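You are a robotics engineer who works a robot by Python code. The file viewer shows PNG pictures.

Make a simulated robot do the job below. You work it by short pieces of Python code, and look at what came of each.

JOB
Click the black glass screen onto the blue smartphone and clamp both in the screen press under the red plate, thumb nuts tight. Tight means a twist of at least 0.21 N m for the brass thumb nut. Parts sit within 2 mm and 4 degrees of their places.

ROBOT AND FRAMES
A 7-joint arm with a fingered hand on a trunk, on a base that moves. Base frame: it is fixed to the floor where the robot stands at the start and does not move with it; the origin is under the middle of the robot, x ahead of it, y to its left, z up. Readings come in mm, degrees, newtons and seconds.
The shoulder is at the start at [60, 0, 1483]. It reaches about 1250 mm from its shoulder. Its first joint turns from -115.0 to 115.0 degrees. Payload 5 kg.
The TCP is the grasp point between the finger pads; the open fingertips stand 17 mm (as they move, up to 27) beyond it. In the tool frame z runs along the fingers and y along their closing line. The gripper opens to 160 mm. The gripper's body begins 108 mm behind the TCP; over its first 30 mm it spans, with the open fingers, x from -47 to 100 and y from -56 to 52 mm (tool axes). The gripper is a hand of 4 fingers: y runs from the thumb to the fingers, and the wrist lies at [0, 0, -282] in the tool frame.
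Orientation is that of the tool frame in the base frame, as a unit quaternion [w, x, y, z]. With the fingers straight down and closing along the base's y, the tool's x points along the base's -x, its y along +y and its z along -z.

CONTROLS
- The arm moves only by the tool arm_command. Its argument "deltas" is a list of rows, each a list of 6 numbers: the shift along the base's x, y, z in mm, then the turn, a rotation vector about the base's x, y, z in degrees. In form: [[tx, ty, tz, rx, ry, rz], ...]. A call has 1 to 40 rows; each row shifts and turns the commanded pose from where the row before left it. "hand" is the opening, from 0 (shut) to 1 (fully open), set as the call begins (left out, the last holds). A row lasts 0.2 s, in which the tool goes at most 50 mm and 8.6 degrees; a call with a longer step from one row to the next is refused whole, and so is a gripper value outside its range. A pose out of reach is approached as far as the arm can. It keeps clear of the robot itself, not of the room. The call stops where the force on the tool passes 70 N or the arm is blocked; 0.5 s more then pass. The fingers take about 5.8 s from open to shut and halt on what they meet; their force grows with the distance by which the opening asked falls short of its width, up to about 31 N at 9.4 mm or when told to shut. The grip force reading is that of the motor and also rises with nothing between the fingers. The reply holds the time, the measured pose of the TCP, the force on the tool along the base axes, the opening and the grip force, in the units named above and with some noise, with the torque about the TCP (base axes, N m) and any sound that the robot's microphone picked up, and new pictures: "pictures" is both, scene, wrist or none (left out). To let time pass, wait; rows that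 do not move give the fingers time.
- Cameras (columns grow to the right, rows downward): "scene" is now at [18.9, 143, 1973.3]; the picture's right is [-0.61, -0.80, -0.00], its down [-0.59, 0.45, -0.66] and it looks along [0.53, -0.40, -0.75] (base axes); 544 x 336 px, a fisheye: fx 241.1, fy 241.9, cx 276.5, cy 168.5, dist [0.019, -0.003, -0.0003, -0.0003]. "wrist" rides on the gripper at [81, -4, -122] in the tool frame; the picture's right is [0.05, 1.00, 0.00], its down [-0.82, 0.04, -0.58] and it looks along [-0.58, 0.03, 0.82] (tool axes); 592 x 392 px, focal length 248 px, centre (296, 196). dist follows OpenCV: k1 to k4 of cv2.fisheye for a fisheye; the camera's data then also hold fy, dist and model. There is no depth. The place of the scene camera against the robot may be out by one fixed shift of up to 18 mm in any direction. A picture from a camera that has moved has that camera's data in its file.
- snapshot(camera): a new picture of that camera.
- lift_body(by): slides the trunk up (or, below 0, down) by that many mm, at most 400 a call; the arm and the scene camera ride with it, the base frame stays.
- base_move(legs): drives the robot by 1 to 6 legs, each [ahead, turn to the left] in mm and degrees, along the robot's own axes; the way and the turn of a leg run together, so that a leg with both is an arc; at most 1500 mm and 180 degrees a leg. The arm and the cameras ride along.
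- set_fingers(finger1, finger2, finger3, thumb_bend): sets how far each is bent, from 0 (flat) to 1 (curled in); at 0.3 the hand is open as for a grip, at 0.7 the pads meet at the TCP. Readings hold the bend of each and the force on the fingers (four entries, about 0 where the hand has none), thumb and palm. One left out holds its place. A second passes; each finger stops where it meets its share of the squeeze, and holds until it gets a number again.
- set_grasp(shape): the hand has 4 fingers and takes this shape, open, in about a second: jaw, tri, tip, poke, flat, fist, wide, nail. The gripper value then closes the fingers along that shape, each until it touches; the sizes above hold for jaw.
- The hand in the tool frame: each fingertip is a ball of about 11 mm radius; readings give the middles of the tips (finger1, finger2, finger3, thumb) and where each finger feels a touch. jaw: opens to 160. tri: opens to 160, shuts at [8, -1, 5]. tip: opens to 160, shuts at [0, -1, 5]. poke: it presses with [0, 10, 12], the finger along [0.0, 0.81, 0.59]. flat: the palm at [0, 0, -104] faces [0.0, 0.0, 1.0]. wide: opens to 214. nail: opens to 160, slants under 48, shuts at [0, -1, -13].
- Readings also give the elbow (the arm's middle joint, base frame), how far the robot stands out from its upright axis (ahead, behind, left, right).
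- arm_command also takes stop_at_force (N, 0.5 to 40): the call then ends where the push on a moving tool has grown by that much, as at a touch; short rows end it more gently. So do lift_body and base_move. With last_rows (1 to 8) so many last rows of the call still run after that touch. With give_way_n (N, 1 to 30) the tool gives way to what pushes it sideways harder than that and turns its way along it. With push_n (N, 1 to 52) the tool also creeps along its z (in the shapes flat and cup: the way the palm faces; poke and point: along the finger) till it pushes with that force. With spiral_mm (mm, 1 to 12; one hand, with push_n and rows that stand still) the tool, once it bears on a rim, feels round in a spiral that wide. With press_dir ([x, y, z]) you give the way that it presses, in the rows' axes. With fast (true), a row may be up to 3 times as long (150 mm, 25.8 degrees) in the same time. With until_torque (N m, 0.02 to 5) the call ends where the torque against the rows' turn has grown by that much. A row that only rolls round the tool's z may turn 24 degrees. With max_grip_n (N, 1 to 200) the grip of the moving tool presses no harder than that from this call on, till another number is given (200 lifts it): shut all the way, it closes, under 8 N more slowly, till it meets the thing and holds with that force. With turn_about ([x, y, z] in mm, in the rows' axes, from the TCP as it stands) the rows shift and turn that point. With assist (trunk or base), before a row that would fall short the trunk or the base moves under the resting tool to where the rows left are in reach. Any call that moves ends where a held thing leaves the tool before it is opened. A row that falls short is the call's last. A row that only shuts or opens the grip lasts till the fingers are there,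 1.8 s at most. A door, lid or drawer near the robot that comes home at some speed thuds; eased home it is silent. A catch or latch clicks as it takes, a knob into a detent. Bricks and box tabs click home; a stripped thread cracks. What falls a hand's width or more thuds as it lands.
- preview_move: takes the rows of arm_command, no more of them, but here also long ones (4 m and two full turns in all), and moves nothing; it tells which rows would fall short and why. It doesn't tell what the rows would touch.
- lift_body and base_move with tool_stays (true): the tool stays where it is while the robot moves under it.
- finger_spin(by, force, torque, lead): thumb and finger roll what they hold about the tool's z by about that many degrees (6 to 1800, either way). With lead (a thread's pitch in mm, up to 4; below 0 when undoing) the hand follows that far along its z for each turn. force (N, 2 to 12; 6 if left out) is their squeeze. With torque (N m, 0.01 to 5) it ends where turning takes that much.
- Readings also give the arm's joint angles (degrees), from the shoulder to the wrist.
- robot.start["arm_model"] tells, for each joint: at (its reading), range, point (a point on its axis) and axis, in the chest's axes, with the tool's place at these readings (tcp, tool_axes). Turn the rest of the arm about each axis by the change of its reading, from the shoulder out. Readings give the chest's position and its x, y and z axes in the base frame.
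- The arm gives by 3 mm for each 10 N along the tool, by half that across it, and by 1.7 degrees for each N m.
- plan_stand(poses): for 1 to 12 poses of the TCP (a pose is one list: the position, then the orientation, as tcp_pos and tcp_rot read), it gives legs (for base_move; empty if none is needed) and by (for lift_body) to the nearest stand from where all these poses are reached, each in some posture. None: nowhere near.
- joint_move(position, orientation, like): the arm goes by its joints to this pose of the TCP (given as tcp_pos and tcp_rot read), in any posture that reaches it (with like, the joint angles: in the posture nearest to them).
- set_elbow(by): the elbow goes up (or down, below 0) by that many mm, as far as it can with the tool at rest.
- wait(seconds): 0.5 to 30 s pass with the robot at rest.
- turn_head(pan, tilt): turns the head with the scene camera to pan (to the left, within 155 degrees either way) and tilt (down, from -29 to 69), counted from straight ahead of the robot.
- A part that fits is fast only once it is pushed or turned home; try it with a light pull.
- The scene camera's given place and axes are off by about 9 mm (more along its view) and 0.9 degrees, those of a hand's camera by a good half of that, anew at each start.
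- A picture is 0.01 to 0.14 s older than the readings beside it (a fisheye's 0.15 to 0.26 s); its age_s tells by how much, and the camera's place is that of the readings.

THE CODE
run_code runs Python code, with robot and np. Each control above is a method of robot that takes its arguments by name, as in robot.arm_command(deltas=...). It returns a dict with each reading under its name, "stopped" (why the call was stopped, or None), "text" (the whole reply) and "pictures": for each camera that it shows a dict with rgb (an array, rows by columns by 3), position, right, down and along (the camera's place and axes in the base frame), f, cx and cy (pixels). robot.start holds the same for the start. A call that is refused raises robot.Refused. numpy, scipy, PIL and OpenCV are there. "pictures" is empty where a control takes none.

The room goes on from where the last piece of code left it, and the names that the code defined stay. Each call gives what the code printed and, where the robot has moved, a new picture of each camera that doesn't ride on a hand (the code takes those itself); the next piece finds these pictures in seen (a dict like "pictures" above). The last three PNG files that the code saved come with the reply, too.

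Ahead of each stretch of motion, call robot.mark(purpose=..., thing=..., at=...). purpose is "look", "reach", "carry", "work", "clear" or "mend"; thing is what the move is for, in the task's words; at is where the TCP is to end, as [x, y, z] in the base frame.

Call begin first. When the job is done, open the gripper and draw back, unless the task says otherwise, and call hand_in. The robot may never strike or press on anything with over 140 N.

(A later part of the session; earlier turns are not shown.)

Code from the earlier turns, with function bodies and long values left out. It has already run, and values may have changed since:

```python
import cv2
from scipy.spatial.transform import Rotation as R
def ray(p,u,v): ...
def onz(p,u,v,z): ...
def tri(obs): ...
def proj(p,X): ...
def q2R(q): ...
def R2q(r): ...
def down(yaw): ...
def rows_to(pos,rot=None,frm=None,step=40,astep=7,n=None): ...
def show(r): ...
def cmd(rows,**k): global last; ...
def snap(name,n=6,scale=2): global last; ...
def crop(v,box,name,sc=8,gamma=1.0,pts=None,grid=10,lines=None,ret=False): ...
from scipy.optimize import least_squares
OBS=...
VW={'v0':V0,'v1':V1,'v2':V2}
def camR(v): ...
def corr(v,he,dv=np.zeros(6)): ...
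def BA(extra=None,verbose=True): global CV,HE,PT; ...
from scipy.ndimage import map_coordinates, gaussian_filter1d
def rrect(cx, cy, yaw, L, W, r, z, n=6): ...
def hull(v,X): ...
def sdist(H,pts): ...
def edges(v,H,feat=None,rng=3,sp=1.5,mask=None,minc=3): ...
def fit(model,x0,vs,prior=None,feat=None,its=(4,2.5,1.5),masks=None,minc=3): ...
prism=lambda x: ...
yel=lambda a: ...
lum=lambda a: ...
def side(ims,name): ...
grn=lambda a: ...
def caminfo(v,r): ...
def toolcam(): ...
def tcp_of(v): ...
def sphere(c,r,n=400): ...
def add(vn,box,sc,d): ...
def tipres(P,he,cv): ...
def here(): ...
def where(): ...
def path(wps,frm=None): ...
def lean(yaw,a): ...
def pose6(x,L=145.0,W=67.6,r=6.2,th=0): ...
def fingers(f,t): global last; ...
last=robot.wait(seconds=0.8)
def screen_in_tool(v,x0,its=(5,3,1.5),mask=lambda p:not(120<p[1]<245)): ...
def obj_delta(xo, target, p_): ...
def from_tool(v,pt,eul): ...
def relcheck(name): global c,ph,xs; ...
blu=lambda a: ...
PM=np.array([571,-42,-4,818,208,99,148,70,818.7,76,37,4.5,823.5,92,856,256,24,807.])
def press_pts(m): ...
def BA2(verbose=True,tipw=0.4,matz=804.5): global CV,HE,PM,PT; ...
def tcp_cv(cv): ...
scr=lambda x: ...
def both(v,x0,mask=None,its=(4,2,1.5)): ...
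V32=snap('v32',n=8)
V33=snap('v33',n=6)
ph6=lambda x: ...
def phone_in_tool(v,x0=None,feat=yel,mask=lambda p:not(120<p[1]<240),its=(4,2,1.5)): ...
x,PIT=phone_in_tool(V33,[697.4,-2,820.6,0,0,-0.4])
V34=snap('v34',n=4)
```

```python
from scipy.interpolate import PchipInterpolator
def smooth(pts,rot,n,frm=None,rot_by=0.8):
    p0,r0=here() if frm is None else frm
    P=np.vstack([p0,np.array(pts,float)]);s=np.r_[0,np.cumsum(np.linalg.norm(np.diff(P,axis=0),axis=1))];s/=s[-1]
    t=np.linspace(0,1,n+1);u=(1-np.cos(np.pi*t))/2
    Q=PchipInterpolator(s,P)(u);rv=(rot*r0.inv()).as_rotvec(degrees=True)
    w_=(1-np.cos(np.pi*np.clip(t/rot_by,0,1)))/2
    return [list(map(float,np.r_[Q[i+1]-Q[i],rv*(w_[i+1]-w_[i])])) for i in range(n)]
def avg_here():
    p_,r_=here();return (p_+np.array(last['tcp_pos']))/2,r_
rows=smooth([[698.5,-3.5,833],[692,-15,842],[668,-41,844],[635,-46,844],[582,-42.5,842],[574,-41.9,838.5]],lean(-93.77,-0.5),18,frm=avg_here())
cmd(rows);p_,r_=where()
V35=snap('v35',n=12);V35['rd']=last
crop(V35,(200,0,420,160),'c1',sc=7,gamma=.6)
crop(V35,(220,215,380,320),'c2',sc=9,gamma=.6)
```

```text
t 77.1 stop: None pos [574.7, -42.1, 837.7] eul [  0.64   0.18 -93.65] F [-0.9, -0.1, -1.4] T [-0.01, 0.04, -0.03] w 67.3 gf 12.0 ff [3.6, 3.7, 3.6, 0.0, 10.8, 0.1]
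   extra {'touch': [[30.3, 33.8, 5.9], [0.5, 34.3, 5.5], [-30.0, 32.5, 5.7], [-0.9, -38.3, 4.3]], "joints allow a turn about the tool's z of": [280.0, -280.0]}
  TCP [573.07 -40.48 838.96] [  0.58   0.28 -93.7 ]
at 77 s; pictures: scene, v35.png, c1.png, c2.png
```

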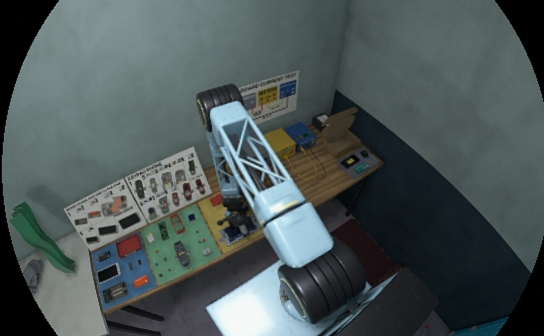

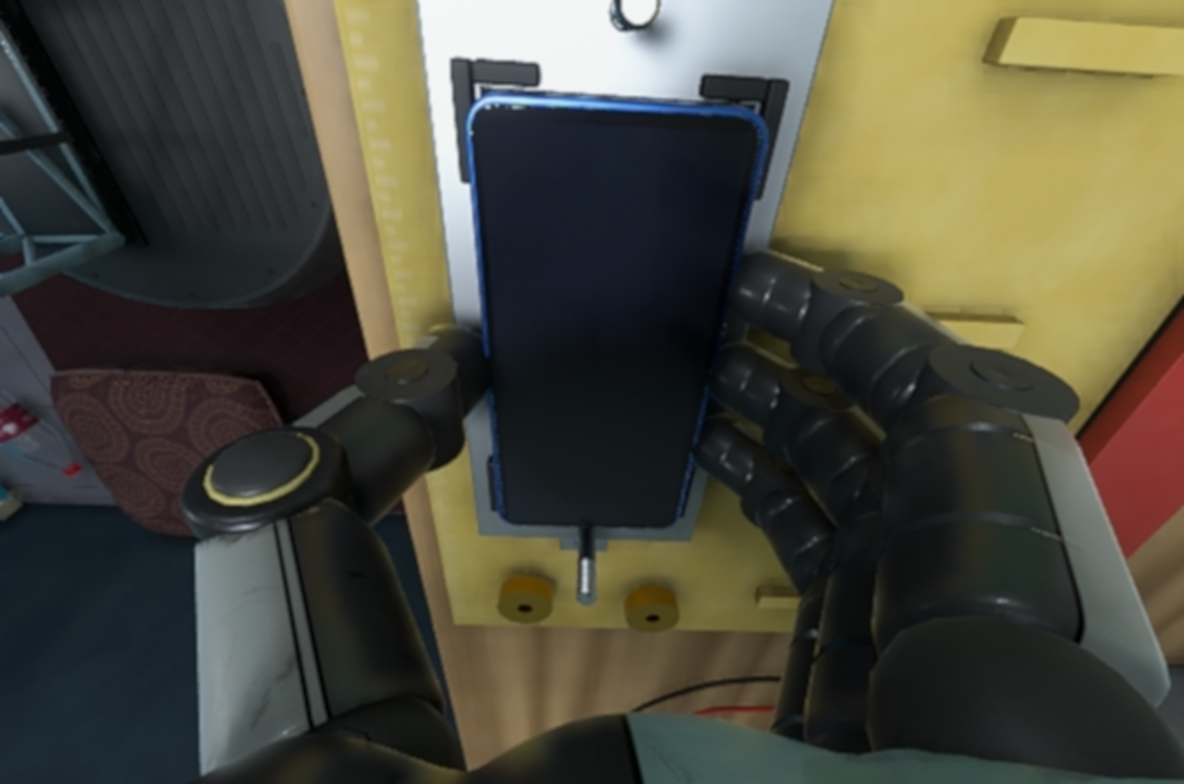

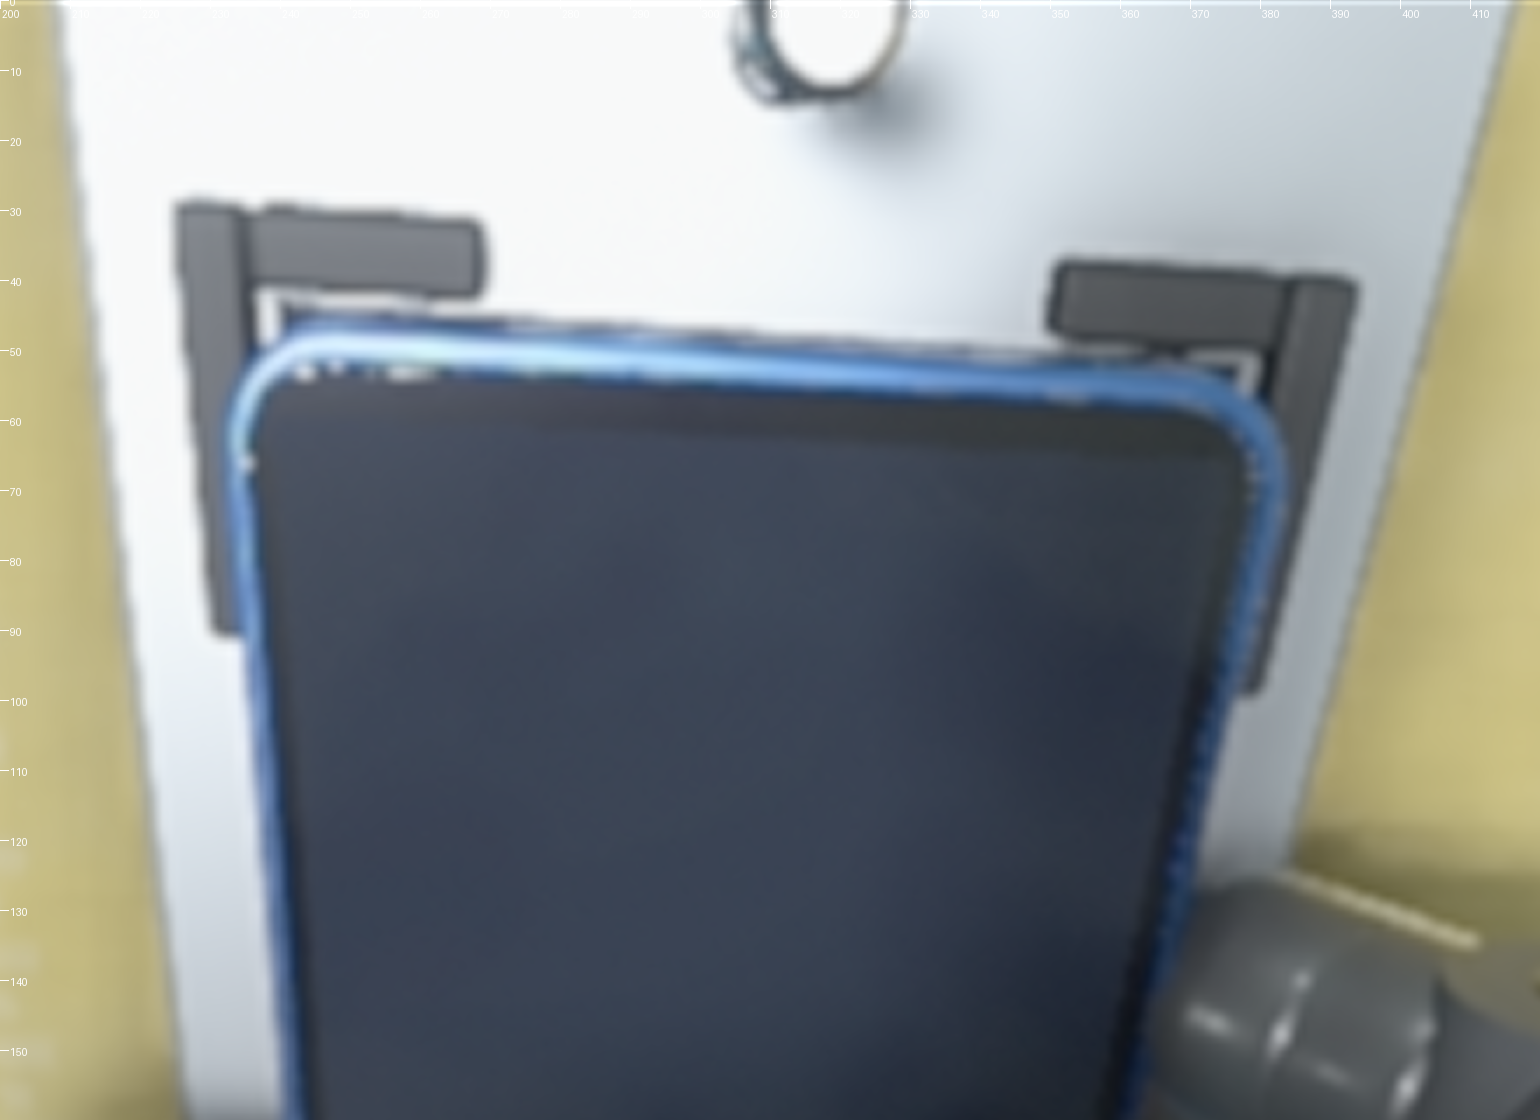

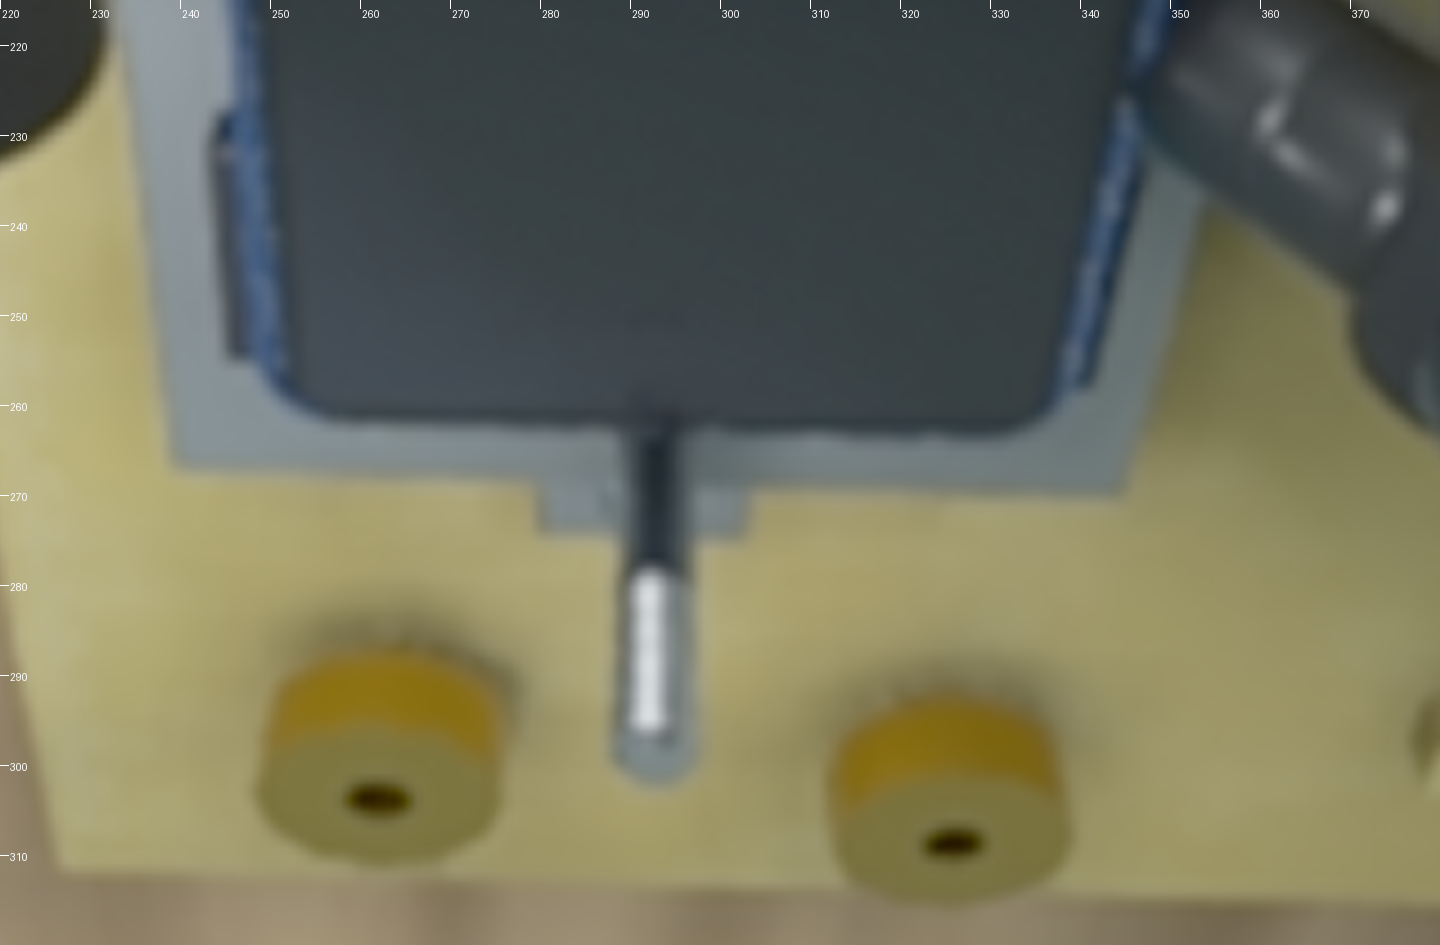

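```python
VW['v35']=V35
add('v35',(200,0),7,dict(gNL=(173,201),gFL=(1362,279),giNL=(241,287),giFL=(1279,353),padNL=(280,310),padFL=(1243,367),studL=(834,22)))
add('v35',(220,215),9,dict(prNR=(171,468),prFR=(1124,497),tabNR=(538,535),tabFR=(747,542),nutA=(378,799),nutB=(953,843),matNR=(60,872),gNR=(228,361),gFR=(1094,387),studR=(655,771)))
BA2(verbose=False)
print({n:np.round(proj(CV['v35'],PT[n])[0]-OBS[n]['v35'],1).tolist() for n in OBS if 'v35' in OBS[n]})
x,PIT=phone_in_tool(V34)
def obj_from_cv(cv,pit):
    p_,r_=tcp_cv(cv);return np.r_[p_+r_.apply(pit[0]),(r_*down(-90).inv()*R.from_euler('xyz',pit[1],degrees=True)).as_euler('xyz',degrees=True)]
xo=obj_from_cv(CV['v35'],PIT);print(xo,'offset',xo[:2]-PM[:2],xo[5]-PM[2],tcp_cv(CV['v35'])[0])
crop(V35,(200,20,420,280),'c1',sc=5,gamma=.6,lines=[hull(CV['v35'],ph6(xo))],grid=20)
```

```text
cost 101.89573372992011 he [-4.13 -1.17 -8.23 -0.45 -0.26 -0.15  0.39] sd [0.66 0.71 1.03 0.06 0.09 0.11 0.22]
{'v0': [-0.08, 0.41, 0.15, 0.05, 0.01, 0.02], 'v1': [-0.74, 0.38, 0.17, 0.05, 0.1, 0.03], 'v2': [-0.48, 0.17, 0.23, -0.0, 0.05, 0.0], 'v3': [-0.29, -0.33, 0.37, 0.01, -0.03, 0.01], 'v4': [1.09, 0.99, 0.24, -0.01, -0.02, 0.0], 'v17': [0.66, 0.07, -0.31, -0.03, -0.0, -0.03], 'v24': [-0.86, -0.32, 0.89, 0.01, 0.06, -0.03], 'v26': [0.61, -0.41, -0.28, 0.02, -0.05, -0.02], 'v35': [0.19, -0.94, -0.69, -0.17, -0.04, 0.02]}
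{'px': (571.65, 0.69), 'py': (-42.06, 0.96), 'yaw': (-3.91, 0.13), 'zb': (817.55, 0.65), 'Lb': (209.0, 0.48), 'Wb': (98.77, 0.28), 'Lp': (148.57, 0.38), 'Wp': (70.79, 0.37), 'zp': (818.65, 0.68), 'a': (75.84, 0.18), 'b': (36.74, 0.11), 't': (4.46, 0.07), 'zg': (823.83, 0.64), 's': (91.8, 0.21), 'zs': (857.07, 0.64), 'Lt': (253.13, 0.57), 'Wt': (23.51, 0.13), 'zt': (807.62, 0.65)}
{'matNR': [-0.1, -0.1], 'nutA': [-0.1, 0.0], 'nutB': [0.2, 0.2], 'prNR': [0.4, 0.2], 'prFR': [-0.2, 0.2], 'studR': [0.2, -0.5], 'gNR': [0.2, 0.1], 'gFR': [-0.3, 0.4], 'tabFR': [-0.1, -0.2], 'gNL': [0.0, 0.7], 'gFL': [-0.1, 0.6], 'studL': [-0.2, -1.8], 'giFL': [0.4, -0.0], 'tabNR': [0.1, -0.1], 'giNL': [0.5, -0.1], 'padNL': [-0.1, -0.4], 'padFL': [-0.7, 0.2]}
fit [697.35  -3.24 822.71  -0.08  -0.45  -0.55] sd [0.04 0.03 0.06 0.04 0.19 0.03] rms 0.11 [275]
 in tool [-0.36 -2.22  2.89] [ 0.03  0.42 -0.15]
[571.17 -42.02 835.61   0.15  -0.2   -3.82] offset [-0.48  0.04] 0.09406553808940865 [573.38 -41.8  838.52]
at 77 s; pictures: c1.png
```

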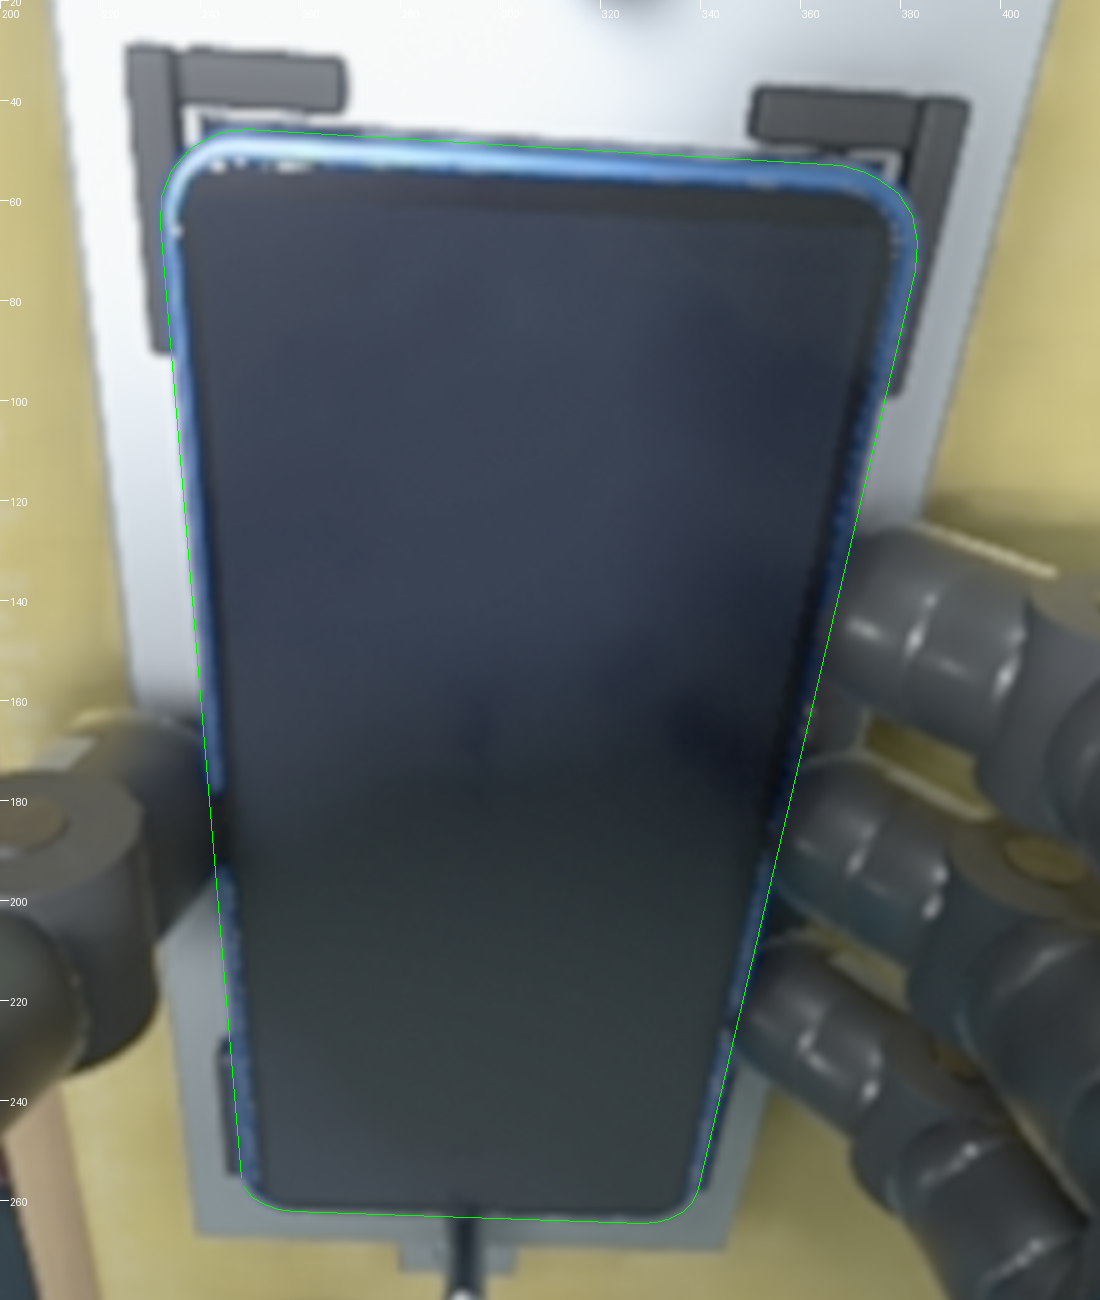

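```python
def track(ref,cv,v,Xs,h=6,srch=7):
    # ref: corrected camera with picture; cv: first guess of camera for picture v
    out=[];g0=lum(ref['rgb']);g1=lum(v['rgb'])
    for X in Xs:
        u=proj(cv,X)[0]
        if not(h+2<u[0]<590-h and h+2<u[1]<390-h): out.append(None);continue
        k=4;gx,gy=np.meshgrid(np.arange(-h*k,h*k+1)/k+u[0],np.arange(-h*k,h*k+1)/k+u[1])
        d=np.stack([(gx-cv['cx'])/cv['f'],(gy-cv['cy'])/cv['f'],np.ones_like(gx)],-1)@np.array([cv['right'],cv['down'],cv['along']])
        W=cv['position']+d*((X[2]-cv['position'][2])/d[...,2])[...,None]
        q=proj(ref,W.reshape(-1,3));T=map_coordinates(g0,[q[:,1],q[:,0]],order=3,mode='nearest').reshape(gx.shape).astype(np.float32)
        H=h+srch;gx,gy=np.meshgrid(np.arange(-H*k,H*k+1)/k+u[0],np.arange(-H*k,H*k+1)/k+u[1])
        I=map_coordinates(g1,[gy,gx],order=3,mode='nearest').astype(np.float32)
        m=cv2.matchTemplate(I,T,cv2.TM_CCOEFF_NORMED);_,sc,_,l=cv2.minMaxLoc(m)
        out.append((u+np.array(l)/k-srch,sc))
    return out
def locate(v,refs,thr=0.85,verbose=True):
    Xs=[];U=[];c0=corr(v,HE)
    for ref,pts in refs:
        for X,o in zip(pts,track(ref,c0,v,pts)):
            if o is not None and o[1]>thr: Xs.append(X);U.append(o[0])
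    Xs=np.array(Xs);U=np.array(U)
    f=lambda d:np.r_[((proj(corr(v,HE,d),Xs)-U)/0.25).ravel(),d[:3]/0.8,d[3:]/0.12]
    s=least_squares(f,np.zeros(6),loss='cauchy',f_scale=2)
    if verbose: print('locate',s.x,'res',np.linalg.norm(s.fun[:-6].reshape(-1,2),axis=1)*0.25)
    return corr(v,HE,s.x)
c35=CV['v35']
LM35=[PT[n] for n in ('gNL','gFL','prNR','prFR','nutA','nutB','matNR')]+[onz(c35,268.5,37,823.8),onz(c35,350.5,42,823.8),onz(c35,497,20,812),onz(c35,380,298,812)]
cmd([[0.1,0,-0.7,0,-0.9,-0.05]]*2,stop_at_force=4);p_,r_=where()
def nestcheck(name):
    global cv,xo
    v=snap(name,n=8);v['rd']=last
    cv=locate(v,[(c35,LM35)])
    xo=obj_from_cv(cv,PIT);b=xo[:3]+R.from_euler('xyz',xo[3:],degrees=True).apply([0,0,-8])
    print(xo,'bottom offset',R.from_euler('z',-PM[2],degrees=True).apply(b-[PM[0],PM[1],0]),xo[5]-PM[2],tcp_cv(cv)[0])
    crop(v,(200,20,420,280),'c1',sc=4,gamma=.6,lines=[hull(cv,ph6(xo))],grid=20);return v
V36=nestcheck('v36')
```

```text
t 78.0 stop: None pos [574.2, -42.3, 838.0] eul [  2.34   0.32 -93.97] F [1.2, -0.8, -2.2] T [-0.03, -0.01, -0.02] w 67.3 gf 12.4 ff [3.6, 3.7, 3.7, 0.0, 11.0, 0.1]
   extra {'touch': [[30.7, 34.2, 5.2], [-0.2, 33.9, 5.7], [-30.1, 33.6, 6.4], [-0.6, -37.9, 4.0]], "joints allow a turn about the tool's z of": [280.0, -280.0]}
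  TCP [573.08 -41.78 837.96] [  2.2   0.2 -94. ]
locate [ 1.43 -0.   -0.9  -0.05  0.03 -0.02] res [0.14 0.25 0.33 1.07 0.08 0.1  0.09 0.12 0.19 3.53 0.09]
[572.29 -42.11 834.16   0.19  -1.76  -4.17] bottom offset [  0.88   0.02 826.17] -0.2594032590068567 [574.42 -41.9  837.14]
at 78 s; pictures: scene, v36.png, c1.png
```

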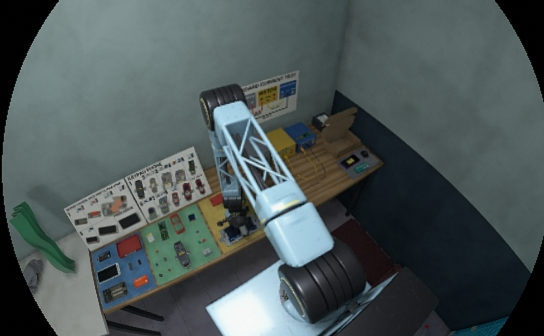

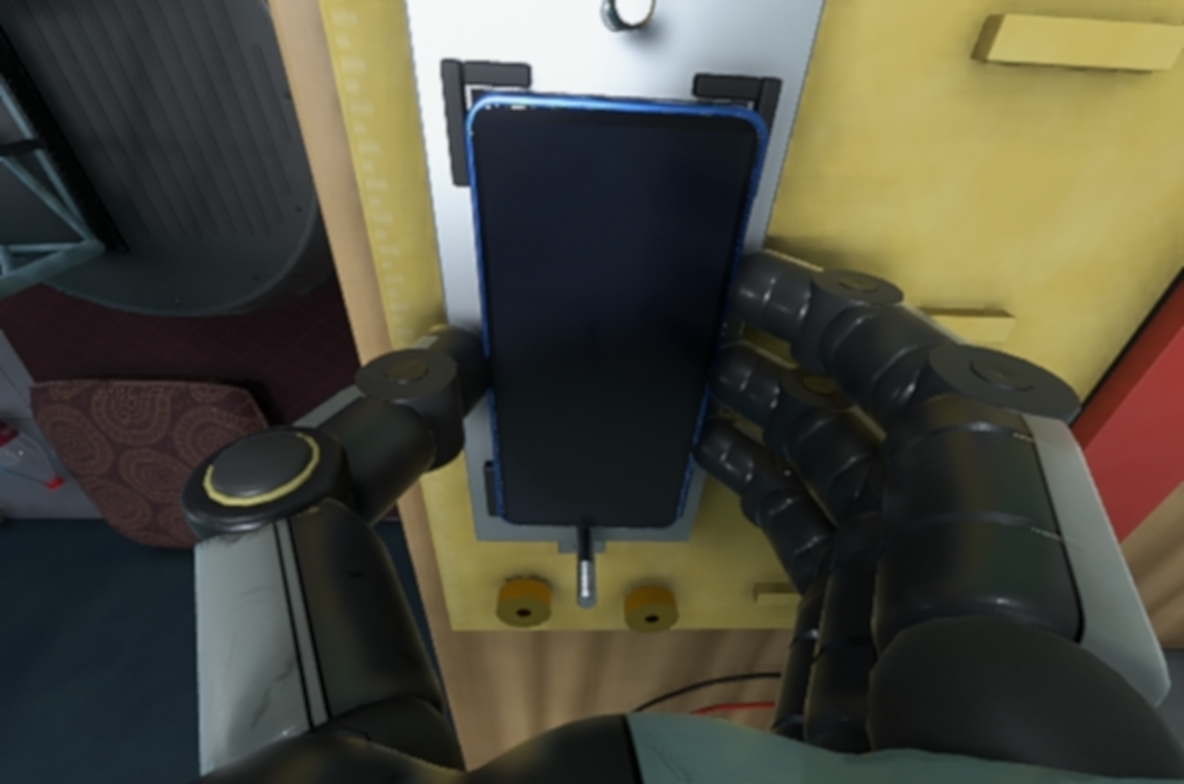

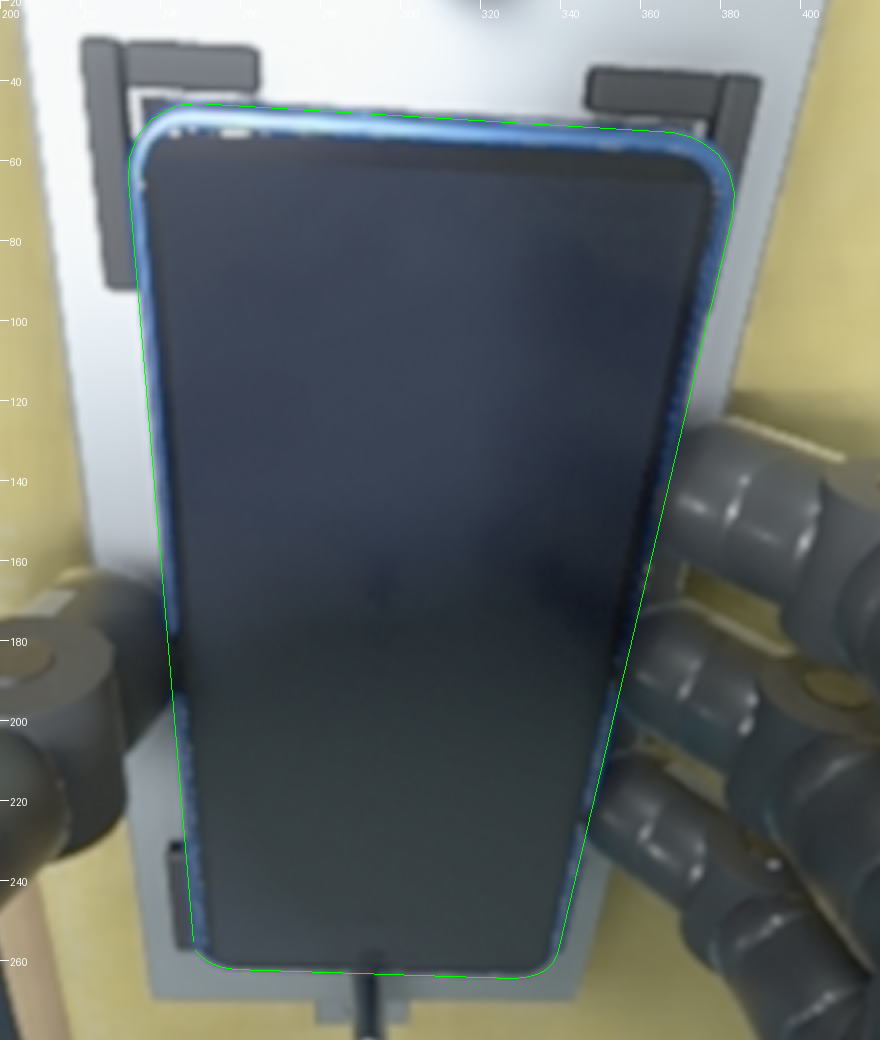

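```python
cmd([[-0.3,0,-0.6,0,0,0.1]]+[[0,0,-0.7,0,0,0]]*6,stop_at_force=3);p_,r_=where()
V37=nestcheck('v37')
```

```text
t 79.5 stop: stopped in row 5: the force on the tool changed by as much as was asked; the commanded pose now lies on the row's line, as far along as the tool got pos [574.4, -41.3, 835.9] eul [  2.09   0.4  -94.13] F [0.3, 0.3, -0.7] T [-0.03, 0.08, 0.0] w 67.1 gf 12.3 ff [3.9, 3.9, 3.9, 0.1, 13.2, 0.1]
   extra {'touch': [[30.1, 34.1, 6.0], [-0.2, 33.7, 6.2], [-30.4, 33.5, 6.2], [-0.5, -38.9, 4.7]], "joints allow a turn about the tool's z of": [280.0, -280.0], 'stopped in row 5': "the force on the tool changed by as much as was asked; the commanded pose now lies on the row's line, as far along as the tool got"}
  TCP [572.79 -41.66 835.37] [  2.08   0.25 -94.02]
locate [ 1.    0.36  0.74  0.01 -0.11  0.02] res [0.22 0.45 0.33 0.71 0.19 0.22 0.08 0.09 0.16 2.18 0.16]
[571.95 -41.47 833.14   0.31  -1.77  -4.16] bottom offset [  0.51   0.65 825.14] -0.24169667541885076 [574.08 -41.27 836.11]
at 79 s; pictures: scene, v37.png, c1.png
```

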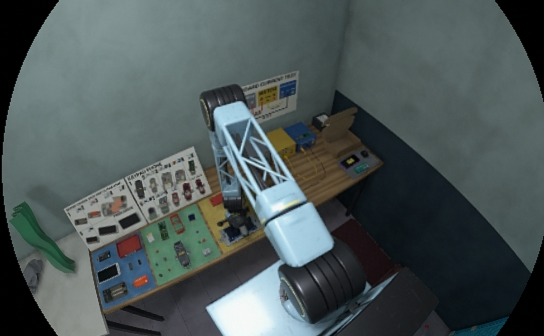

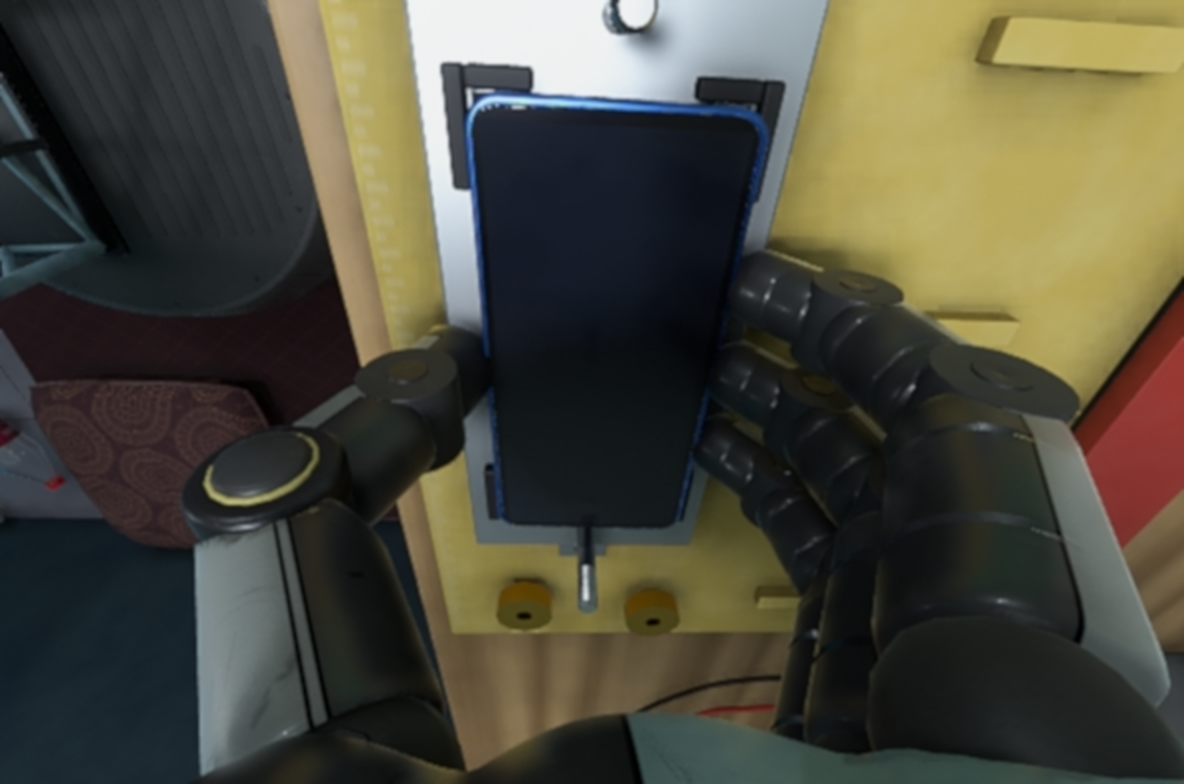

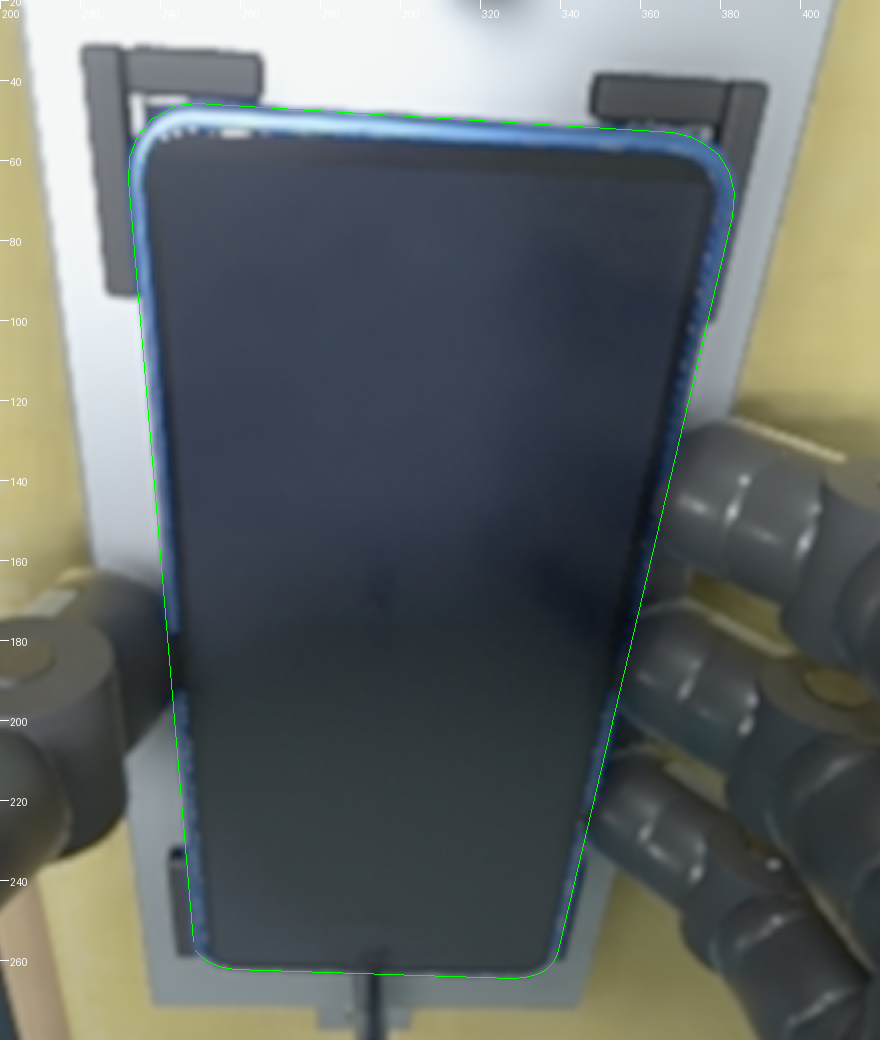

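```python
cmd([[-0.25,-0.15,-0.45,0.02,0.65,0.15]]*2,stop_at_force=4);p_,r_=where()
V38=nestcheck('v38')
```

```text
t 80.2 stop: None pos [573.5, -43.4, 835.9] eul [  1.46   0.04 -93.49] F [0.1, -0.2, 1.3] T [0.01, -0.1, 0.01] w 67.1 gf 12.2 ff [4.9, 4.0, 5.3, 0.0, 12.1, 0.0]
   extra {'touch': [[29.6, 35.6, 8.8], [-0.6, 34.2, 6.3], [-30.9, 35.2, 8.4], [-0.6, -39.5, 5.0]], "joints allow a turn about the tool's z of": [280.0, -280.0]}
  TCP [573.93 -41.38 836.44] [  1.46   0.14 -93.42]
locate [-0.13 -0.64 -0.43 -0.05 -0.06 -0.08] res [0.25 0.34 0.25 0.68 0.08 0.1  0.16 0.2  0.17 1.27 0.27]
[571.63 -42.38 833.15   0.13  -1.1   -3.66] bottom offset [  0.16  -0.31 825.15] 0.2571658578542171 [573.8  -42.15 836.1 ]
at 80 s; pictures: scene, v38.png, c1.png
```

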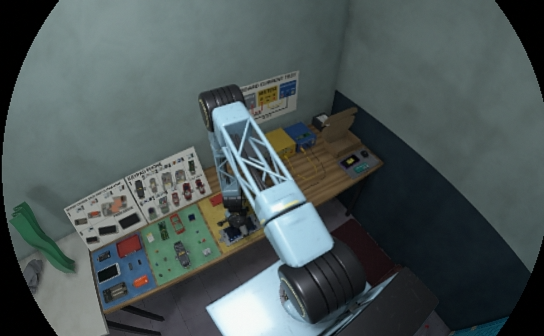

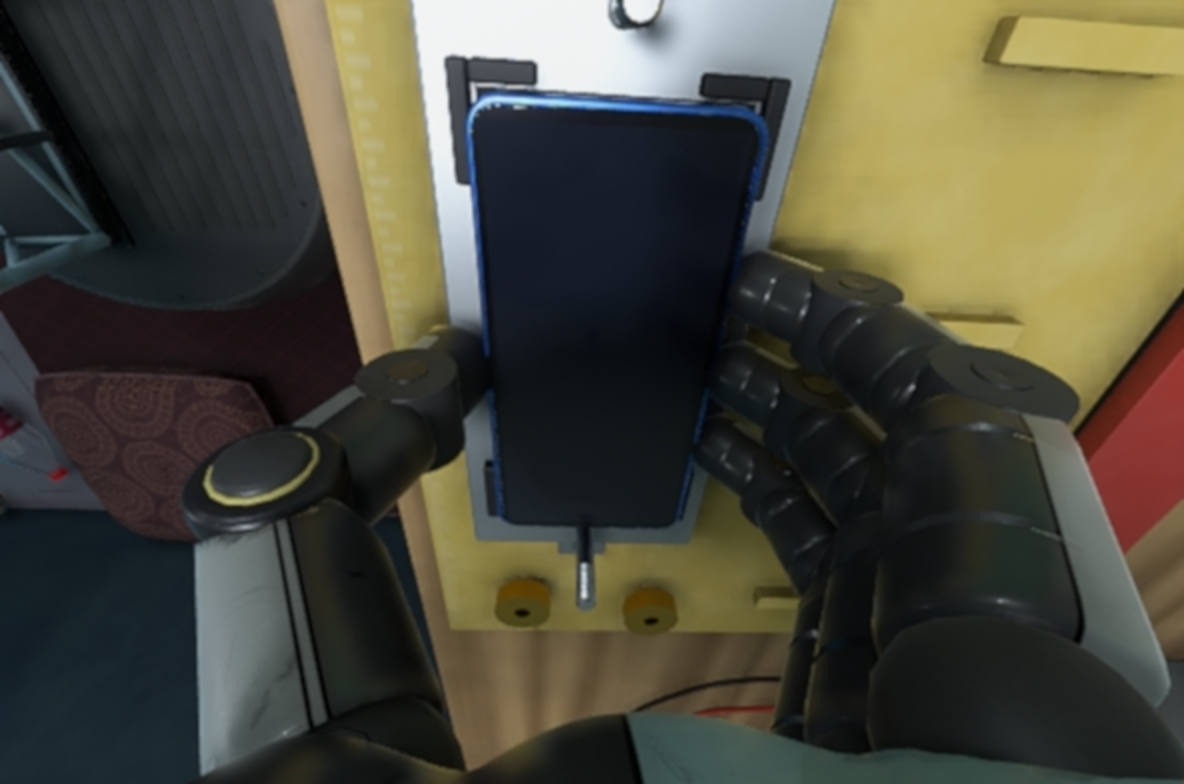

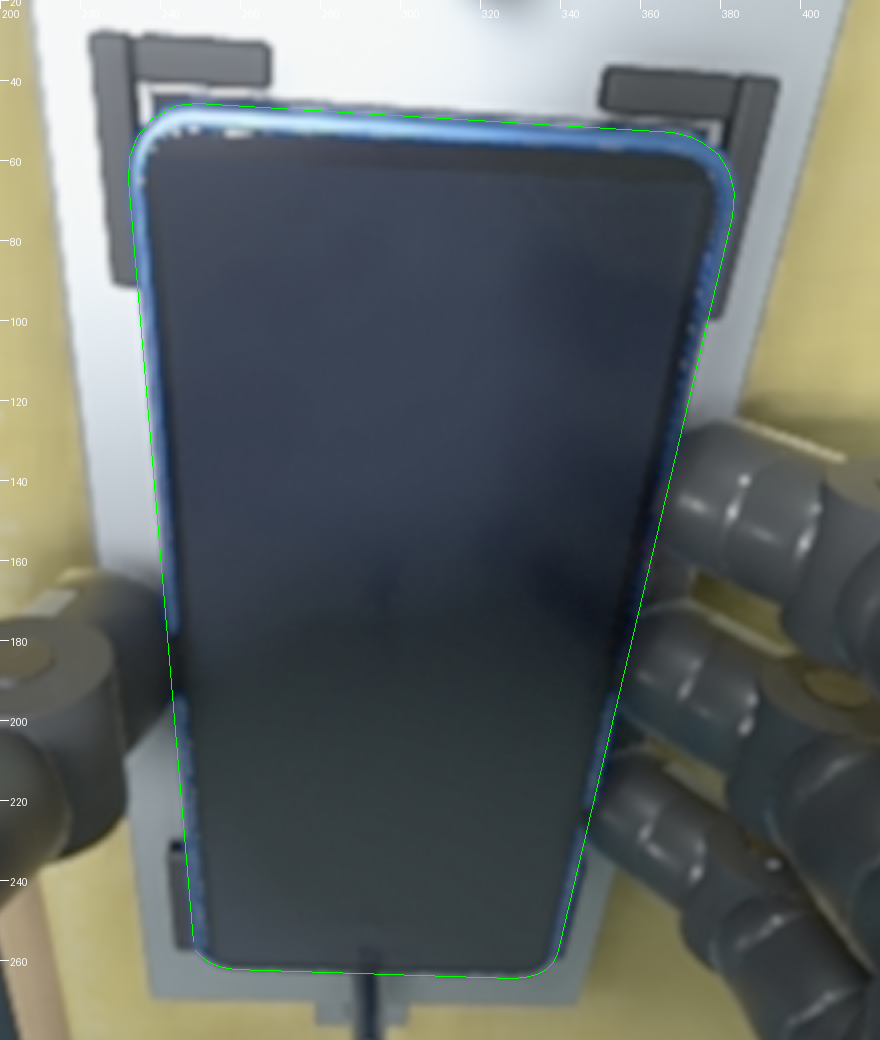

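```python
robot.mark(purpose='clear',thing='blue smartphone with the screen',at=[573.8,-42.1,836])
cmd([[0]*6],hand=0.52);p_,r_=where();print(last['fingertips'])
V39=snap('v39',n=12);V39['rd']=last
cv=locate(V39,[(c35,LM35)])
crop(V39,(200,20,420,280),'c1',sc=5,gamma=.6,grid=20)
xs,E=fit(scr,[PM[0],PM[1]+.4,828,0,0,PM[2]],[cv],prior=[10]*6,feat=blu,its=(2.5,1.5,1.2))
crop(V39,(200,20,420,280),'c2',sc=4,gamma=.6,grid=20,pts=E[0],lines=[hull(cv,ph6(np.r_[PM[0],PM[1],826.5,0,0,PM[2]]))])
```

```text
t 81.7 stop: None pos [574.9, -42.2, 835.8] eul [  1.05   0.28 -93.48] F [0.4, 0.3, 0.1] T [-0.03, 0.03, -0.03] w 86.3 gf 0.0 ff [0.0, 0.0, 0.0, 0.1, 0.3, 0.0]
   extra {'mean force': [-0.3, 0.16, 1.9], "joints allow a turn about the tool's z of": [280.0, -280.0]}
  TCP [573.81 -42.13 836.19] [  1.04   0.28 -93.59]
[[30.3, 52.7, 6.0], [-0.7, 53.5, 6.4], [-29.8, 52.9, 6.1], [-0.3, -57.1, 4.2]]
locate [-0.21 -0.24 -0.93  0.1  -0.11  0.06] res [0.12 0.33 0.29 0.44 0.07 0.08 0.14 0.14 0.05 3.28 0.28]
fit [571.16 -42.2  827.73   0.05   0.7   -3.75] sd [0.04 0.02 0.07 0.06 0.31 0.03] rms 0.11 [356]
at 82 s; pictures: scene, v39.png, c1.png, c2.png
```

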